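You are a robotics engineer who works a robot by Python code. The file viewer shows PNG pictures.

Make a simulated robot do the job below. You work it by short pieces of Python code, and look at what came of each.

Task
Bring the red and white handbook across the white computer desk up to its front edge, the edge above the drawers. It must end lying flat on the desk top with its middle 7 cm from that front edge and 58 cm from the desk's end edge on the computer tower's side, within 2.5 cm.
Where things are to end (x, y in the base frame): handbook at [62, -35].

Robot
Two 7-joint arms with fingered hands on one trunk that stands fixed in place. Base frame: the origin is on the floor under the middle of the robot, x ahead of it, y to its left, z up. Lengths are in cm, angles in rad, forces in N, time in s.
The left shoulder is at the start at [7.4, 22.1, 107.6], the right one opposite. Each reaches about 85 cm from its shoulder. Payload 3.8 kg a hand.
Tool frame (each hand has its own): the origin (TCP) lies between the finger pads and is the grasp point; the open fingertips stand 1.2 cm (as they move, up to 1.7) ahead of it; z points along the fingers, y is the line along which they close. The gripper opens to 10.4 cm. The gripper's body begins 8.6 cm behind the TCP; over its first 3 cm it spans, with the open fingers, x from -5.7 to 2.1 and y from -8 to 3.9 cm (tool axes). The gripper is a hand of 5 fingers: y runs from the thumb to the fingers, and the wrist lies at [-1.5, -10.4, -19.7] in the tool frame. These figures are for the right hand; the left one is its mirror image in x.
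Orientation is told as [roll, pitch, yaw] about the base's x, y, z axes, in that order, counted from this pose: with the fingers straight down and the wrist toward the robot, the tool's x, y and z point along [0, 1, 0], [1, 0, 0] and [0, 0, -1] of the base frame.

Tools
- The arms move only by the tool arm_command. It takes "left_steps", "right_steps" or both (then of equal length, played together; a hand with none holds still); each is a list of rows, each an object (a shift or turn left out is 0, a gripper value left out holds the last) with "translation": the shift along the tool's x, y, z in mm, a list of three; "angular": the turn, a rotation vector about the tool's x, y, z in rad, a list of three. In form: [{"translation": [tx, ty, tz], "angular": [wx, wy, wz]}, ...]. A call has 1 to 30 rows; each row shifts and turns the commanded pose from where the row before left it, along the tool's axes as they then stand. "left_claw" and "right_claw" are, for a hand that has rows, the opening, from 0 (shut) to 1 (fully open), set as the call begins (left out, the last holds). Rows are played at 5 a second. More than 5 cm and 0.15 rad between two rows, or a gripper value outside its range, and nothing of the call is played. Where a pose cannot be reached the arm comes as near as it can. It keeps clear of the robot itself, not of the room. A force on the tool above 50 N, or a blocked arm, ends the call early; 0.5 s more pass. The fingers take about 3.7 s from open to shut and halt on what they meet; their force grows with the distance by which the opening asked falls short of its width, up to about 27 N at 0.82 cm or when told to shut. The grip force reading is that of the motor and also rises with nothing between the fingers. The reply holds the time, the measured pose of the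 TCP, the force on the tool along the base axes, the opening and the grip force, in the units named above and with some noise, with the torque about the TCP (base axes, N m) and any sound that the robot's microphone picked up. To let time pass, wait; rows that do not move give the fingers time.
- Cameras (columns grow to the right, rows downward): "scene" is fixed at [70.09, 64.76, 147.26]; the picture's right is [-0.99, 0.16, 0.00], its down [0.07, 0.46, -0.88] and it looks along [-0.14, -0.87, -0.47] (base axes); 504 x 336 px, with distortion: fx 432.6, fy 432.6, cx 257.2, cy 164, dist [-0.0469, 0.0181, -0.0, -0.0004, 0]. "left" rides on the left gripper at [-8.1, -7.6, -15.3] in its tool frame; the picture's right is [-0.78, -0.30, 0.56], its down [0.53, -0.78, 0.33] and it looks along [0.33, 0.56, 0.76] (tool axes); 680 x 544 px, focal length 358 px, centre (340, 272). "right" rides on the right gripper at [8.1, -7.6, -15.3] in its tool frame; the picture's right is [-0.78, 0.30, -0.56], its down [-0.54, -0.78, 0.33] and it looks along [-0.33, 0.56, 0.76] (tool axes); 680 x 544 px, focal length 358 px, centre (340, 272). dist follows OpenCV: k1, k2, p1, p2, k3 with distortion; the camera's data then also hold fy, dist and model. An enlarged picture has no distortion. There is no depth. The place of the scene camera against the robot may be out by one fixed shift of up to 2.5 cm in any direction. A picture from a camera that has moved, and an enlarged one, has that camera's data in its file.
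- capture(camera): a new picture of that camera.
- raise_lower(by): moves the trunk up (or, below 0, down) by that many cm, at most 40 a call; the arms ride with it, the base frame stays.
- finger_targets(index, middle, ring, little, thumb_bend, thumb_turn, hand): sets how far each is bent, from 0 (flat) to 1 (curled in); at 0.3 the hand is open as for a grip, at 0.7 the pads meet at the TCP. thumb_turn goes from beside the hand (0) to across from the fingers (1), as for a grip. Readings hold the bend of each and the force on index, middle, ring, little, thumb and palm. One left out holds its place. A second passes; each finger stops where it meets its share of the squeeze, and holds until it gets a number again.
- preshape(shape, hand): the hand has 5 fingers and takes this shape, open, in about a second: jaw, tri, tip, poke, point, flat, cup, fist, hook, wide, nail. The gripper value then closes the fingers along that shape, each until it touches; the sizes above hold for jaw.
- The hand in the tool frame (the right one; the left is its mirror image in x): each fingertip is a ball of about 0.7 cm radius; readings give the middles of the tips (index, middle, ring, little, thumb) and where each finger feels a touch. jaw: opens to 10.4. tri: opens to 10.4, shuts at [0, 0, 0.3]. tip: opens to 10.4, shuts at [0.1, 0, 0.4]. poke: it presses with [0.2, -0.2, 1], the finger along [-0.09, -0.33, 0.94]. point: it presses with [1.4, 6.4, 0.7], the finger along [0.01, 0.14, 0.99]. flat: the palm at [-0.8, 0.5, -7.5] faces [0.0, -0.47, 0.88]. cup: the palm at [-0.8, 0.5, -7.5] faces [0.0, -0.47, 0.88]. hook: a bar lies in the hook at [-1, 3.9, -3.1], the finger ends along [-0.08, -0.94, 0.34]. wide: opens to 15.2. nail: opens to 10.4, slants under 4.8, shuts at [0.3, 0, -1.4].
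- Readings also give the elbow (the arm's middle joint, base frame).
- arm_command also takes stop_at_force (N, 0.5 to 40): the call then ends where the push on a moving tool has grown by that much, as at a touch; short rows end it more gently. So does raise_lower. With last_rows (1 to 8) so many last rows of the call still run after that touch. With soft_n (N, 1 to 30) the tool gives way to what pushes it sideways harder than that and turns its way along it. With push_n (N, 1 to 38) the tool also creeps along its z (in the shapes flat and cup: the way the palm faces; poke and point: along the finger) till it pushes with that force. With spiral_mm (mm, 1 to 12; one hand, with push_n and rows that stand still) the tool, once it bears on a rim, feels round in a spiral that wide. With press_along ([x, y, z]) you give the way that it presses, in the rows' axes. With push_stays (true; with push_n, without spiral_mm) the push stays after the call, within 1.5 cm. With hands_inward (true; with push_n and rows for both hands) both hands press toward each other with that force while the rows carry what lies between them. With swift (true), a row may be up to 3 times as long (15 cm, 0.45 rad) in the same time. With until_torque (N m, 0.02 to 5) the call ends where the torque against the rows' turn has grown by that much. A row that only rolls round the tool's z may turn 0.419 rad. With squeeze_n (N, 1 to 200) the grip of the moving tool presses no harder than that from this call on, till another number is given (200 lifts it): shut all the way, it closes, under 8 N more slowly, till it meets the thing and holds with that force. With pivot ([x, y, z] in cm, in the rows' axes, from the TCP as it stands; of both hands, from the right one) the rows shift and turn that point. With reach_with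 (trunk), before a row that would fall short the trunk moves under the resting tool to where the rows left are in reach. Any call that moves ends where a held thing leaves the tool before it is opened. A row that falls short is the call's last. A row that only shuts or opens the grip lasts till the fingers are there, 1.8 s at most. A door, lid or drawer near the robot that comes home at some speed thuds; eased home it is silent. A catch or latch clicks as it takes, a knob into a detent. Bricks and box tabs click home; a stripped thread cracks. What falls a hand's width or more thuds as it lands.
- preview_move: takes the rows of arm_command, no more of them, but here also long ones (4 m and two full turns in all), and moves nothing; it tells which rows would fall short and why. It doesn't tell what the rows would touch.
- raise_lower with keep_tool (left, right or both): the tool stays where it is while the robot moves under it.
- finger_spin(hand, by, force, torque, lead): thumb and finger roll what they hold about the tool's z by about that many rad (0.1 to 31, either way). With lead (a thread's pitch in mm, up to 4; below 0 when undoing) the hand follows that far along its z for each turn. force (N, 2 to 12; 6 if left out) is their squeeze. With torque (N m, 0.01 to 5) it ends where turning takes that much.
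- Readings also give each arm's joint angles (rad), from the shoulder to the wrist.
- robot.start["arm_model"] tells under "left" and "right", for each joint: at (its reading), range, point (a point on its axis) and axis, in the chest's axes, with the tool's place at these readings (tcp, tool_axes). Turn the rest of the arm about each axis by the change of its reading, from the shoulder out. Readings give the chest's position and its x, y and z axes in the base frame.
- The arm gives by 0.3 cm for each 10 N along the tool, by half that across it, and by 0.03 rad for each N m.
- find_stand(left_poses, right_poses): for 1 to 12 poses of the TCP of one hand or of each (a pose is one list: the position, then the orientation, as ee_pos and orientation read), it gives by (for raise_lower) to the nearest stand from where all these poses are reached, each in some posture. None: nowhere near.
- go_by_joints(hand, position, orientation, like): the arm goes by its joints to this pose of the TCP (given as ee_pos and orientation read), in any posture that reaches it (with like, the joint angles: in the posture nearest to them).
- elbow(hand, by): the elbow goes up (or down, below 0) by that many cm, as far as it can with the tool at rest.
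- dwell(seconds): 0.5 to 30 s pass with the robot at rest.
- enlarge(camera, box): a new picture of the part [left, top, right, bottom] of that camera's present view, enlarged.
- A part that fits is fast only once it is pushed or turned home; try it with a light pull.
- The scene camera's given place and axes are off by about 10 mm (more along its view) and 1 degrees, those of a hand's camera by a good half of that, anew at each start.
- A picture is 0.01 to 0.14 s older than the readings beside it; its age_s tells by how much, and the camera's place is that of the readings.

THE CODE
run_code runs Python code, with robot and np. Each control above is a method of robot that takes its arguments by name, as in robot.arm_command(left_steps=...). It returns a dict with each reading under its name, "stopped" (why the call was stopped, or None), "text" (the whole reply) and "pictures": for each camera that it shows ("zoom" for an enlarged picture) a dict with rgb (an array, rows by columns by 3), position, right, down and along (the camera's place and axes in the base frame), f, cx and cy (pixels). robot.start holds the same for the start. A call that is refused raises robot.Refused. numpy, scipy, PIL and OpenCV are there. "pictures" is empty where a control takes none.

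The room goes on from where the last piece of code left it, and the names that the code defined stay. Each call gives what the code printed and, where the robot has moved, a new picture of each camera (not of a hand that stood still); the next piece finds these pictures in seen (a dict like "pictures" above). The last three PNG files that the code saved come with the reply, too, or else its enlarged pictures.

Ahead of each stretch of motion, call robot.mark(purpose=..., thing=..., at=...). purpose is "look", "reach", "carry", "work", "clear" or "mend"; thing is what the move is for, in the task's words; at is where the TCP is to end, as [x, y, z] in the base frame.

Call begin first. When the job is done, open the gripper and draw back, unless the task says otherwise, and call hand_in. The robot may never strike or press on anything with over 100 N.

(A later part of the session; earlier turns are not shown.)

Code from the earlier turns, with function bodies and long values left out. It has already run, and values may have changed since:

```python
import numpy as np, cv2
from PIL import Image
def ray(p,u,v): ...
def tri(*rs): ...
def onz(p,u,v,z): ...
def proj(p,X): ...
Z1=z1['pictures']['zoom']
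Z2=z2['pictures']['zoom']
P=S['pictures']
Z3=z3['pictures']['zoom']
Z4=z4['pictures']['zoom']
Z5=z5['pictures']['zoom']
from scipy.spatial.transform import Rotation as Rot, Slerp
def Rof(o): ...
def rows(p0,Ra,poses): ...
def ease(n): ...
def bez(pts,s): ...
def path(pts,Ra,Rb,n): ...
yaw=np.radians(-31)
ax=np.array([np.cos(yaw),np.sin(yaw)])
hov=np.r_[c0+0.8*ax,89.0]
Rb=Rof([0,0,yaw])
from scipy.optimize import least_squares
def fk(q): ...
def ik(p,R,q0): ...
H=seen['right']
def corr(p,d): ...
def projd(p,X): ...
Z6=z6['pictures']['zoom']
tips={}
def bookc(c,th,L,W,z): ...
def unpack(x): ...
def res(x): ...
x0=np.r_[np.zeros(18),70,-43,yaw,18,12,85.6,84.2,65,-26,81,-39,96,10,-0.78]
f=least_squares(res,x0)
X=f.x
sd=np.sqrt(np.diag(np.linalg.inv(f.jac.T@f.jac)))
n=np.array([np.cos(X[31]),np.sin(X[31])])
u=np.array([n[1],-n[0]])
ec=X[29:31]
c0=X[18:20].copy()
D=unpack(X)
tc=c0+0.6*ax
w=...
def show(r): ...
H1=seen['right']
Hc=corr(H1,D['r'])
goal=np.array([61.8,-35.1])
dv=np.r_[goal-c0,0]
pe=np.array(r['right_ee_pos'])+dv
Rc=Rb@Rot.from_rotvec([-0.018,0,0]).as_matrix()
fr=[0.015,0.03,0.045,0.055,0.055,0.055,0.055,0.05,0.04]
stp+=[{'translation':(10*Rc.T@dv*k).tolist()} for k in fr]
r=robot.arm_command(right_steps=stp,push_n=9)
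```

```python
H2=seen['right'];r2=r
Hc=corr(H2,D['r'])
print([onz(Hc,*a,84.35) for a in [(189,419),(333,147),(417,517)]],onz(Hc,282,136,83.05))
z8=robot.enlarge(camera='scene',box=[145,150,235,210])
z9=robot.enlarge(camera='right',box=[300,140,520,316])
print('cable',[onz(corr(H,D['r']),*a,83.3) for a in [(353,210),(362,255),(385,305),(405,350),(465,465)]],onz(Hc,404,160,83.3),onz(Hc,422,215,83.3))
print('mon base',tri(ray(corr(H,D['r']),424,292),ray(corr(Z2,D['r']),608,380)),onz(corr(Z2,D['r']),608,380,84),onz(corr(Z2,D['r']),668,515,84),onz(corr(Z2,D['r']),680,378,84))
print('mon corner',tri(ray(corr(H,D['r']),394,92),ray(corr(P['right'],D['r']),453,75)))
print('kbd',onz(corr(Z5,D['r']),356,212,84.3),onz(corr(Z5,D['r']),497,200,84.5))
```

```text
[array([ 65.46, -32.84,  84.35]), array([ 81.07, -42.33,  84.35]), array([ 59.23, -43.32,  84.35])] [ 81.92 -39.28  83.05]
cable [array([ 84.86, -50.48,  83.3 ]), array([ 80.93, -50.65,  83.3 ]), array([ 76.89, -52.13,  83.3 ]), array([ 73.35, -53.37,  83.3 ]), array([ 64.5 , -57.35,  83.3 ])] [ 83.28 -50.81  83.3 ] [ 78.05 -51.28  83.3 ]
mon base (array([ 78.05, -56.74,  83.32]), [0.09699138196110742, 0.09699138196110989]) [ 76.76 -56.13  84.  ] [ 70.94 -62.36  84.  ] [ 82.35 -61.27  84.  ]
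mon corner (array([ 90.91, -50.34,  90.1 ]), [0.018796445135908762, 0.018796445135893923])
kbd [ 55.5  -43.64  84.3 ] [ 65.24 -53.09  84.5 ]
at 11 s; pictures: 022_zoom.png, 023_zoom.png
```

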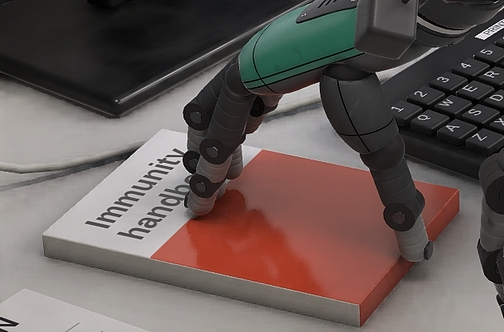

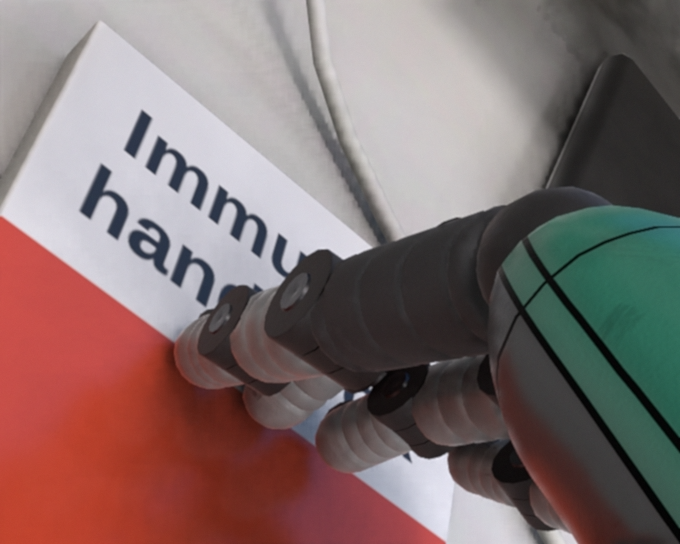

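```python
c0=np.array([70.2,-42.8]);dv=np.r_[goal-c0,0];dh=dv[:2]/np.linalg.norm(dv)
bx=np.array([-ax[1],ax[0]])
Pc=c0+1.2*dh
t2=np.r_[Pc-10.6*ax+1.1*bx,86.4]
pn=np.array(r['right_ee_pos'])+[-0.2,0.1,-0.25]
robot.mark(purpose='mend',thing='red and white handbook',at=[float(t2[0]),float(t2[1]),83.2])
r=robot.arm_command(right_steps=path([pn,pn+[0,0,2.2],t2],Rc,Rc,7))
r=robot.preshape(shape='flat',hand='right')
show(r)
def tipsw(r): return np.array([np.array(r['right_ee_pos'])+Rof(r['right_orientation'])@np.array(t) for t in r['right_fingertips']])
print(tipsw(r),Pc)
```

```text
None
t: 13.8
right_ee_pos: [60.66, -35.55, 86.15]
right_orientation: [-0.003, -0.016, -0.54]
right_contact_force: [0.0, 0.4, 0.4]
right_moment: [0.01, 0.03, 0.0]
right_grip_width: 0.0
right_grip_force: 0.2
right_shape: flat
right_bend: [0.02, 0.02, 0.05, 0.04, 0.33, 0.19]
right_finger forces: [0.0, 0.0, 0.0, 0.0, 0.0, 0.0]
right_fingertips: [[1.07, 9.27, -1.98], [-0.97, 10.44, -1.74], [-3.12, 9.23, -1.77], [-5.29, 7.33, -3.23], [4.63, 5.28, -4.58]]
right_joint angles: [-0.677, 2.173, 0.661, 1.759, 1.166, -0.995, 1.443]
right_elbow: [22.96, -45.28, 117.13]
trunk travel left (down, up): [-16.2, 29.4]
chest position: [3.52, -0.07, 108.51]
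chest axes: [[0.9743, 0.0, -0.2252], [0.0, 1.0, 0.0001], [0.2252, -0.0001, 0.9743]]
[[ 69.14 -39.38  88.27]
 [ 69.09 -41.73  88.06]
 [ 66.95 -42.95  88.08]
 [ 64.19 -43.82  89.51]
 [ 67.51 -34.24  90.8 ]] [ 69.32 -41.99]
at 14 s; pictures: scene, right
```

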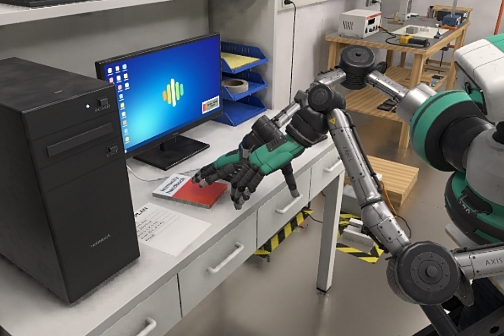

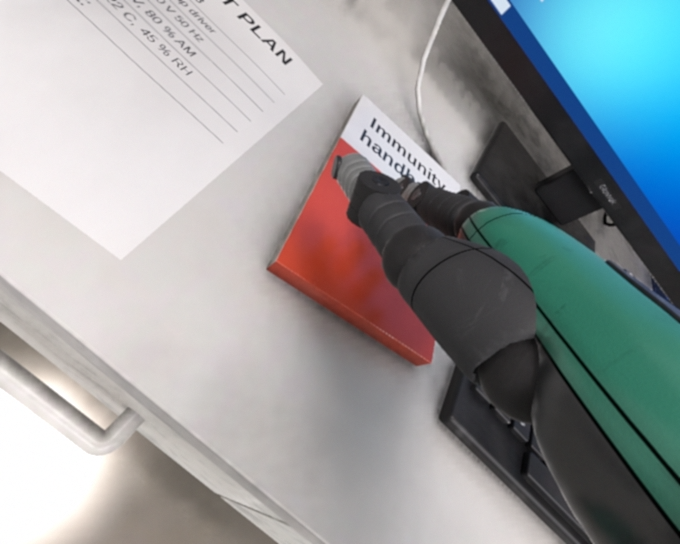

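```python
H3=seen['right']
pn=np.array(r['right_ee_pos'])
Rd=Rc@Rot.from_rotvec([0,-0.04,0]).as_matrix()
sl=Slerp([0,1],Rot.from_matrix([Rc,Rd]))
e=pn+[0.7,0.1,-2.3]
w=[(bez([pn,pn+[0.7,0.1,-1.3],e],s),sl(s).as_matrix()) for s in (0.25,0.5,0.75,1)]+[(e+[0,0,-0.2*k],Rd) for k in range(1,8)]
robot.mark(purpose='reach',thing='red and white handbook',at=[float(e[0]),float(e[1]),83.1])
r=robot.arm_command(right_steps=rows(pn,Rc,w),stop_at_force=3)
show(r);r3=r
if r['stopped']:
    pe=np.array(r['right_ee_pos'])+dv
    robot.mark(purpose='work',thing='red and white handbook',at=[float(v) for v in pe])
    fr=[0,0,0,0.015,0.03,0.045,0.055,0.055,0.055,0.045]
    r=robot.arm_command(right_steps=[{'translation':(10*Rd.T@dv*k).tolist()} for k in fr],push_n=8)
    show(r);print(tipsw(r))
```

```text
stopped in row 11 (right hand): the force on the tool changed by as much as was asked; the commanded pose now lies on the row's line, as far along as the tool got
t: 16.9
right_ee_pos: [61.36, -35.26, 82.65]
right_orientation: [-0.034, -0.024, -0.542]
right_contact_force: [-0.6, -0.4, 2.1]
right_moment: [-0.05, -0.09, 0.0]
right_grip_width: 0.0
right_grip_force: 0.1
right_shape: flat
right_bend: [0.0, 0.0, 0.0, 0.03, 0.32, 0.0]
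right_finger forces: [0.1, 1.4, 0.1, 0.0, 0.0, 0.0]
right_fingertips: [[1.08, 9.53, -2.21], [-1.11, 10.6, -1.98], [-3.3, 9.79, -2.35], [-5.37, 7.29, -3.28], [4.15, 5.62, -4.72]]
right_touch: [-, [-1.0, 10.65, -1.41], -, -, -]
right_joint angles: [-0.77, 2.239, 0.649, 1.707, 1.115, -0.953, 1.513]
right_elbow: [25.07, -44.13, 116.15]
right joints allow a turn about the tool's z of: [1.222, -2.094]
trunk travel left (down, up): [-16.2, 29.4]
chest position: [3.5, -0.06, 108.51]
chest axes: [[0.9744, 0.0, -0.2249], [0.0, 1.0, 0.0], [0.2249, 0.0, 0.9744]]
stopped in row 11 (right hand): the force on the tool changed by as much as was asked; the commanded pose now lies on the row's line, as far along as the tool got
None
t: 19.4
right_ee_pos: [58.8, -33.0, 82.37]
right_orientation: [-0.039, -0.037, -0.542]
right_contact_force: [2.4, -1.9, 4.5]
right_moment: [-0.32, -0.45, -0.07]
right_grip_width: 9.59
right_grip_force: 0.1
right_shape: flat
right_bend: [0.01, 0.0, 0.0, 0.03, 0.32, 0.0]
right_finger forces: [0.8, 5.1, 0.0, 0.0, 0.0, 0.0]
right_fingertips: [[1.25, 9.5, -2.27], [-1.07, 10.68, -2.03], [-3.3, 9.79, -2.35], [-5.47, 7.3, -3.37], [4.15, 5.62, -4.72]]
right_touch: [[1.21, 9.46, -1.68], [-1.17, 10.63, -1.64], -, -, -]
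right_joint angles: [-0.737, 2.222, 0.634, 1.843, 1.042, -1.018, 1.627]
right_elbow: [24.29, -44.12, 116.64]
right joints allow a turn about the tool's z of: [1.396, -0.873]
trunk travel left (down, up): [-16.2, 29.4]
chest position: [3.49, -0.05, 108.51]
chest axes: [[0.9744, 0.0, -0.2247], [0.0, 1.0, -0.0001], [0.2247, 0.0001, 0.9744]]
[[ 67.55 -36.71  84.94]
 [ 67.37 -39.31  84.83]
 [ 65.45 -40.75  85.21]
 [ 62.18 -41.26  86.22]
 [ 65.7  -32.1   87.13]]
at 19 s; pictures: scene, right
```

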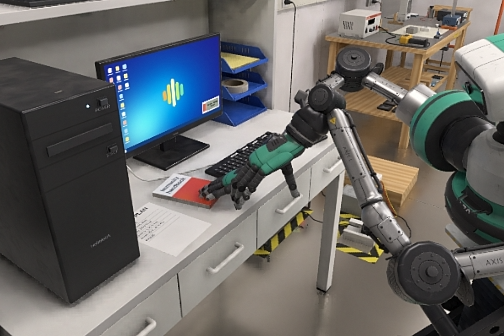

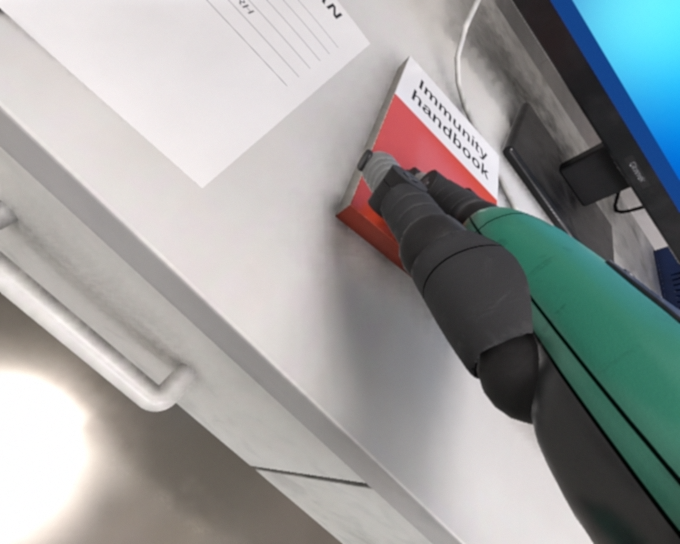

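```python
H4=seen['right'];r4=r
Hc=corr(H4,D['r'])
print([onz(Hc,*a,84.35) for a in [(348,206),(411,57),(499,146)]],onz(Hc,370,43,83.05),onz(Hc,202,188,83.05))
Hc=corr(H3,D['r'])
print([onz(Hc,*a,84.35) for a in [(275,261),(363,95),(431,362)]],onz(Hc,322,85,83.05),onz(Hc,120,260,83.05))
z8=robot.enlarge(camera='scene',box=[145,160,235,220])
z9=robot.enlarge(camera='right',box=[380,20,580,180]);Z9=z9['pictures']['zoom']
```

```text
[array([ 65.47, -32.77,  84.35]), array([ 81.01, -42.34,  84.35]), array([ 76.23, -53.28,  84.35])] [ 82.01 -39.29  83.05] [ 65.57 -25.96  83.05]
[array([ 65.65, -32.82,  84.35]), array([ 81.05, -42.15,  84.35]), array([ 59.54, -43.17,  84.35])] [ 81.91 -39.12  83.05] [ 65.6  -25.87  83.05]
at 19 s; pictures: 030_zoom.png, 031_zoom.png
```

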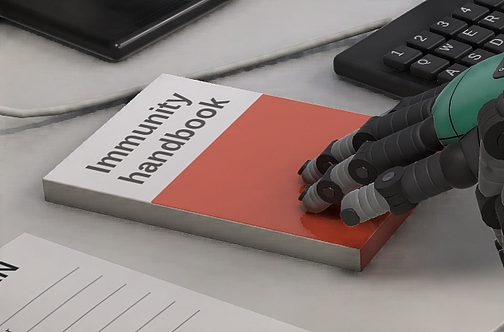

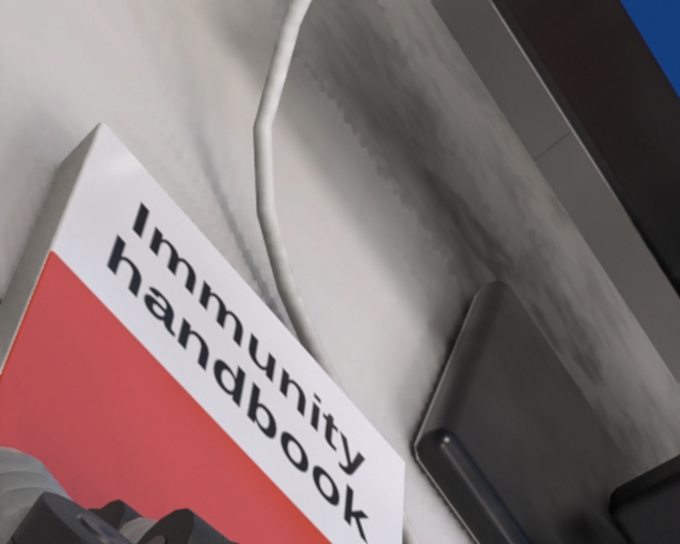

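```python
pe=np.array(r['right_ee_pos'])+dv
robot.mark(purpose='work',thing='red and white handbook',at=[float(v) for v in pe])
fr=[0]*6+[0.015,0.025,0.035,0.035,0.03]
r=robot.arm_command(right_steps=[{'translation':(10*Rd.T@dv*k).tolist()} for k in fr],push_n=20)
show(r);print(tipsw(r))
```

```text
None
t: 22.1
right_ee_pos: [57.34, -31.77, 81.63]
right_orientation: [-0.034, -0.084, -0.543]
right_contact_force: [4.5, -3.9, 17.7]
right_moment: [-0.94, -1.41, -0.03]
right_grip_width: 0.03
right_grip_force: 0.0
right_shape: flat
right_bend: [0.0, 0.0, 0.01, 0.03, 0.32, 0.0]
right_finger forces: [2.8, 14.4, 0.9, 0.0, 0.0, 0.0]
right_fingertips: [[1.22, 9.65, -2.56], [-1.11, 10.79, -2.23], [-3.26, 9.68, -2.44], [-5.39, 7.26, -3.31], [4.15, 5.62, -4.72]]
right_touch: [[1.12, 9.59, -2.01], [-1.01, 10.81, -1.89], [-3.21, 9.54, -1.77], -, -]
right_joint angles: [-0.74, 2.217, 0.62, 1.939, 0.929, -1.061, 1.759]
right_elbow: [24.44, -44.41, 116.42]
right joints allow a turn about the tool's z of: [1.396, -0.873]
trunk travel left (down, up): [-16.2, 29.4]
chest position: [3.42, 0.09, 108.51]
chest axes: [[0.9747, -0.0002, -0.2235], [0.0, 1.0, -0.0006], [0.2235, 0.0006, 0.9747]]
[[ 66.07 -35.51  84.95]
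 [ 65.85 -38.11  84.79]
 [ 63.77 -39.36  84.98]
 [ 60.56 -39.87  85.72]
 [ 64.03 -30.78  86.66]]
at 22 s; pictures: scene, right
```

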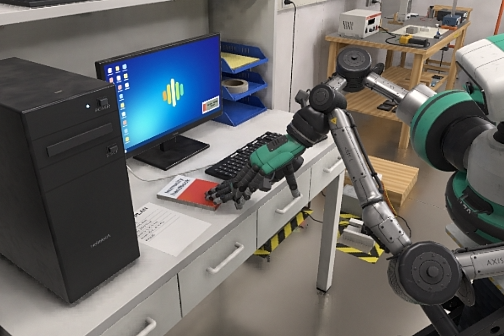

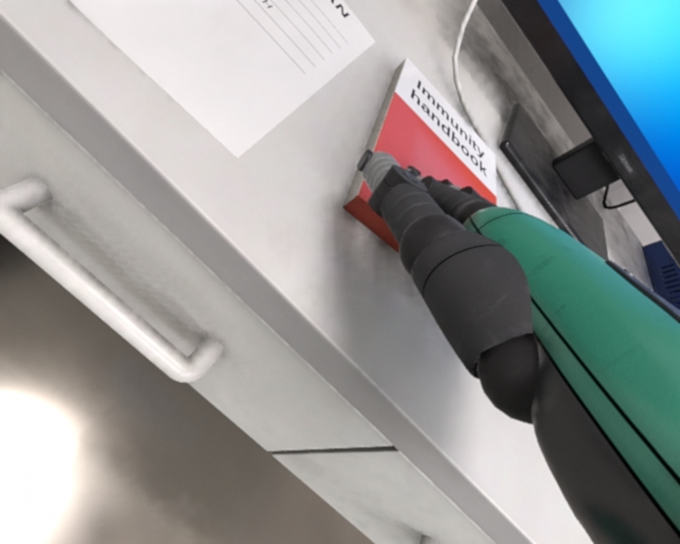

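```python
H5=seen['right'];r5=r
Hc=corr(H5,D['r'])
print([onz(Hc,*a,84.35) for a in [(357,198),(407,59),(495,153)]],onz(Hc,375,41,83.05),onz(Hc,237,157,83.05))
z8=robot.enlarge(camera='scene',box=[145,160,235,220]);Z8=z8['pictures']['zoom']
z9=robot.enlarge(camera='right',box=[300,30,540,222]);Z9=z9['pictures']['zoom']
```

```text
[array([ 64.11, -31.72,  84.35]), array([ 79.7 , -41.17,  84.35]), array([ 73.96, -51.71,  84.35])] [ 82.12 -39.44  83.05] [ 65.67 -26.03  83.05]
at 22 s; pictures: 034_zoom.png, 035_zoom.png
```

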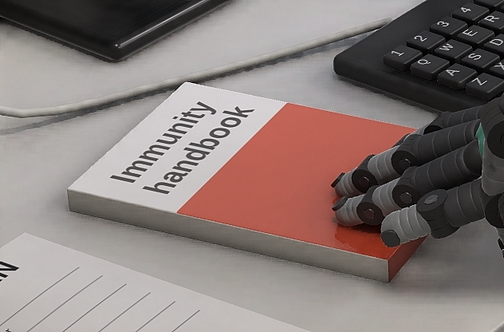

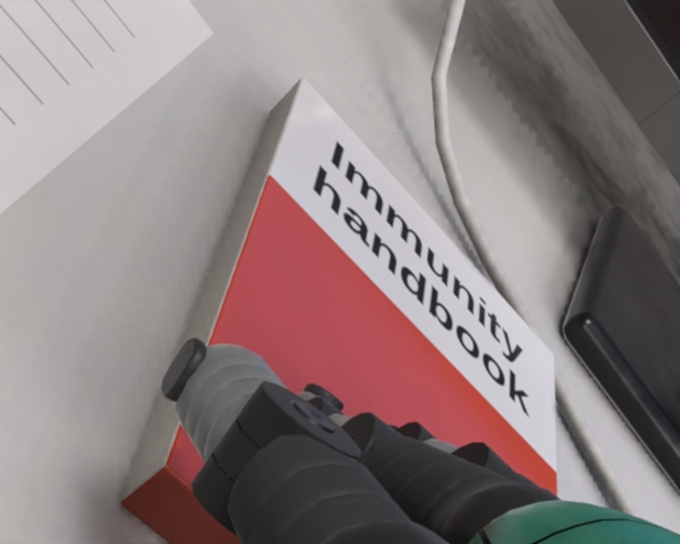

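```python
for Hh,pts in [(H5,[(0,14),(150,167),(300,318),(450,466)]),(H4,[(0,107),(200,297),(400,484)])]:
    Hc=corr(Hh,D['r'])
    print([round(float((onz(Hc,*a,83.05)[:2]-ec)@n),2) for a in pts])
Hc=corr(H5,D['r']);im=H5['rgb'].copy()
for s in range(42,72,2):
    a=proj(Hc,np.r_[ec+s*u,83.05]);cv2.circle(im,tuple(int(round(x)) for x in a),2,(255,0,0),-1)
for k,v in bookc([62,-35],X[20],X[21],X[22],83.05).items():
    a=proj(Hc,v);cv2.circle(im,tuple(int(round(x)) for x in a),3,(0,200,0),-1)
Image.fromarray(im).save('o.png')
c1=np.array([68.8,-41.6]);goal=np.array([61.9,-35.15]);dv=np.r_[goal-c1,0]
print(((tipsw(r)+dv)[:,:2]-ec)@n)
fr=np.diff(np.r_[0,ease(18)])
stp=[{'translation':(10*Rd.T@dv*k).tolist()} for k in fr]
print(robot.preview_move(right_steps=stp)['text'])
```

```text
[-0.04, -0.18, -0.28, -0.28]
[-0.1, -0.12, -0.04]
[ 1.05  2.74  2.16  0.25 -3.74]
every row is in reach
right fingertips at the last pose, as now bent (base frame): [[58.7, -28.9, 83.2], [58.5, -31.4, 83.0], [56.4, -32.8, 83.2], [53.3, -33.3, 84.2], [56.8, -24.3, 85.2]]
at 22 s; pictures: scene, o.png
```

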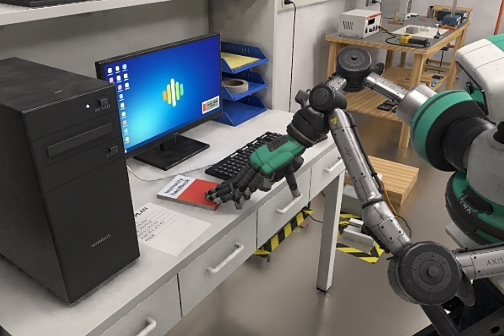

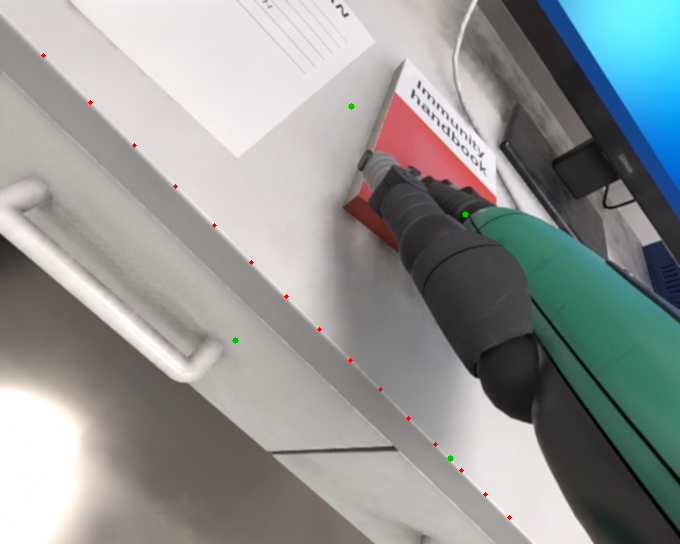

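```python
pe=np.array(r['right_ee_pos'])+dv
robot.mark(purpose='work',thing='red and white handbook',at=[float(v) for v in pe])
r=robot.arm_command(right_steps=stp,push_n=20)
show(r);print(tipsw(r))
```

```text
None
t: 26.0
right_ee_pos: [50.67, -25.42, 81.94]
right_orientation: [-0.039, -0.075, -0.545]
right_contact_force: [3.0, -4.6, 16.1]
right_moment: [-0.9, -1.26, -0.1]
right_grip_width: 0.03
right_grip_force: 0.0
right_shape: flat
right_bend: [0.0, 0.0, 0.0, 0.02, 0.32, 0.0]
right_finger forces: [0.0, 16.1, 0.0, 0.0, 0.0, 0.0]
right_fingertips: [[1.26, 9.63, -2.43], [-1.08, 10.62, -1.87], [-3.18, 9.7, -2.46], [-5.42, 7.39, -3.35], [4.15, 5.62, -4.72]]
right_touch: [-, [-0.99, 10.44, -1.49], -, -, -]
right_joint angles: [-0.702, 2.251, 0.642, 2.204, 0.909, -1.248, 1.97]
right_elbow: [24.52, -43.84, 117.75]
right joints allow a turn about the tool's z of: [1.571, -1.047]
trunk travel left (down, up): [-16.2, 29.4]
chest position: [3.44, 0.06, 108.51]
chest axes: [[0.9746, -0.0001, -0.2238], [0.0, 1.0, -0.0003], [0.2238, 0.0003, 0.9746]]
[[ 59.43 -29.15  85.03]
 [ 59.08 -31.7   84.64]
 [ 57.18 -32.97  85.24]
 [ 54.   -33.62  86.04]
 [ 57.42 -24.44  86.9 ]]
at 26 s; pictures: scene, right
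```

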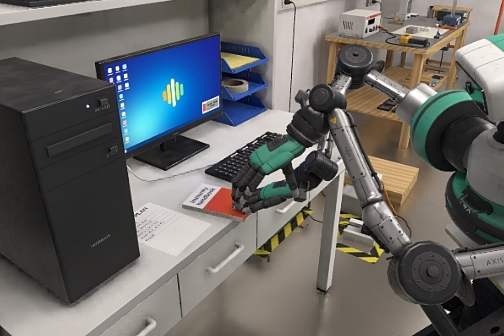

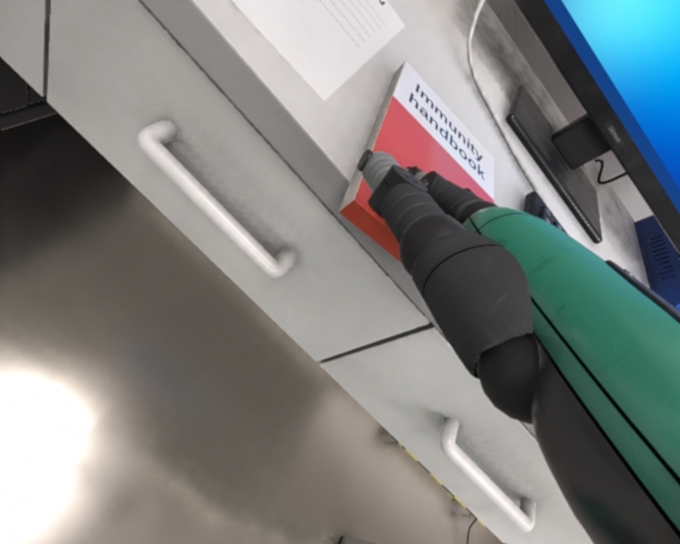

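```python
H6=seen['right'];r6=r
Hc=corr(H6,D['r'])
A_,B_,C_=[onz(Hc,*a,84.35) for a in [(353,202),(407,61),(493,157)]]
print(A_,B_,C_,onz(Hc,404,25,83.05),onz(Hc,324,100,83.05))
a_=(B_-A_)[:2];a_/=np.linalg.norm(a_);cm=(A_+B_)[:2]/2+X[22]/2*np.array([a_[1],-a_[0]])
print(cm,(cm-ec)@n,(cm-ec)@u)
z8=robot.enlarge(camera='scene',box=[175,168,265,228]);Z8=z8['pictures']['zoom']
```

```text
[ 57.46 -25.47  84.35] [ 73.35 -35.25  84.35] [ 67.08 -45.38  84.35] [ 82.23 -39.35  83.05] [ 65.84 -26.16  83.05]
[ 62.29 -35.44] 7.768762363354455 57.298935040872536
at 26 s; pictures: 040_zoom.png
```

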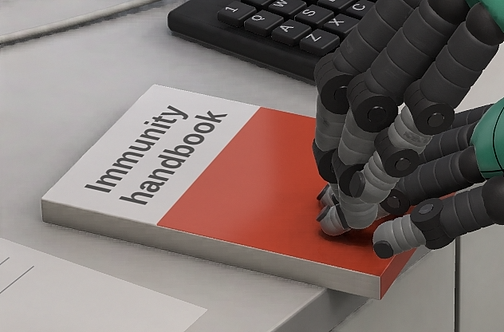

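```python
pn=np.array(r['right_ee_pos'])+[-0.2,0.1,-1.0]
e=np.array([42,-33,97.])
stp=path([pn,pn+[0,0,8],pn+[0,0,13],e],Rd,Rb,13)
pv=robot.preview_move(right_steps=stp)['text'];print(pv)
if pv.startswith('every row'):
    robot.mark(purpose='clear',thing='red and white handbook',at=e.tolist())
    r=robot.arm_command(right_steps=stp,right_claw=1.0)
    show(r);print(tipsw(r))
```

```text
every row is in reach
right fingertips at the last pose, as now bent (base frame): [[50.4, -36.8, 99.5], [50.1, -39.3, 99.0], [48.2, -40.6, 99.5], [45.1, -41.3, 100.4], [48.6, -32.3, 101.8]]
None
t: 29.1
right_ee_pos: [41.74, -32.91, 97.21]
right_orientation: [0.002, 0.003, -0.541]
right_contact_force: [-0.5, 0.1, 0.1]
right_moment: [-0.01, 0.02, -0.01]
right_grip_width: 9.6
right_grip_force: 0.1
right_shape: flat
right_bend: [0.0, 0.0, 0.0, 0.01, 0.32, 0.0]
right_finger forces: [0.0, 0.0, 0.0, 0.0, 0.1, 0.0]
right_fingertips: [[1.21, 9.65, -2.52], [-1.07, 10.65, -1.95], [-3.18, 9.7, -2.46], [-5.46, 7.41, -3.33], [4.15, 5.62, -4.72]]
right_joint angles: [-0.068, 1.524, 0.668, 2.443, 1.189, -1.702, 1.293]
right_elbow: [9.58, -51.49, 107.24]
right joints allow a turn about the tool's z of: [1.92, -4.014]
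trunk travel left (down, up): [-16.2, 29.4]
chest position: [3.47, -0.09, 108.43]
chest axes: [[0.9743, 0.0, -0.2252], [0.0, 1.0, 0.0001], [0.2252, -0.0001, 0.9743]]
[[ 50.64 -36.85  99.7 ]
 [ 50.32 -39.32  99.13]
 [ 48.42 -40.64  99.63]
 [ 45.29 -41.42 100.51]
 [ 48.7  -32.26 101.92]]
at 29 s; pictures: scene, right
```

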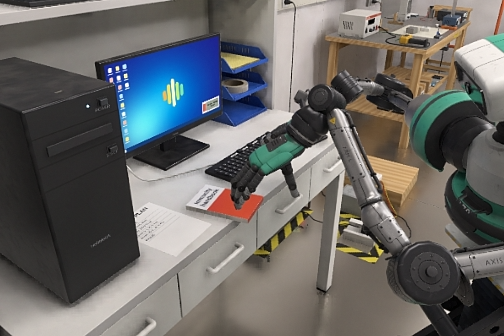

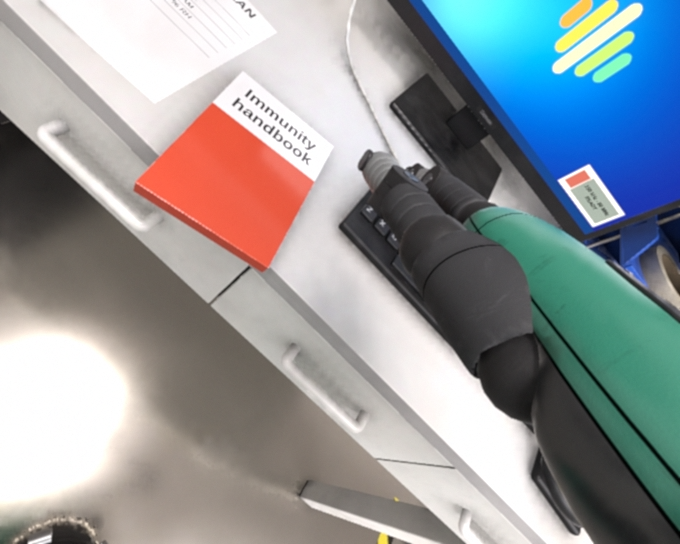

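```python
Hc=corr(seen['right'],D['r'])
K=np.array([onz(Hc,*a,84.35) for a in [(137,181),(244,71),(334,146),(268,266)]]);cm=K.mean(0)[:2]
print(K,cm,'from front',(cm-ec)@n,'from end',(cm-ec)@u)
print('paper',onz(Hc,277,32,83.05),onz(Hc,154,104,83.05),'kbd',onz(Hc,339,226,84.3))
```

```text
[[ 56.61 -24.72  84.35]
 [ 72.   -34.    84.35]
 [ 65.9  -44.3   84.35]
 [ 50.47 -34.91  84.35]] [ 61.24 -34.48] from front 6.355825680324485 from end 57.36242977126124
paper [ 82.05 -39.24  83.05] [ 65.53 -25.91  83.05] kbd [ 55.6  -43.33  84.3 ]
at 29 s; pictures: none, as the robot has not moved
```

Request:
hand_in()

```text
Handed in.
```

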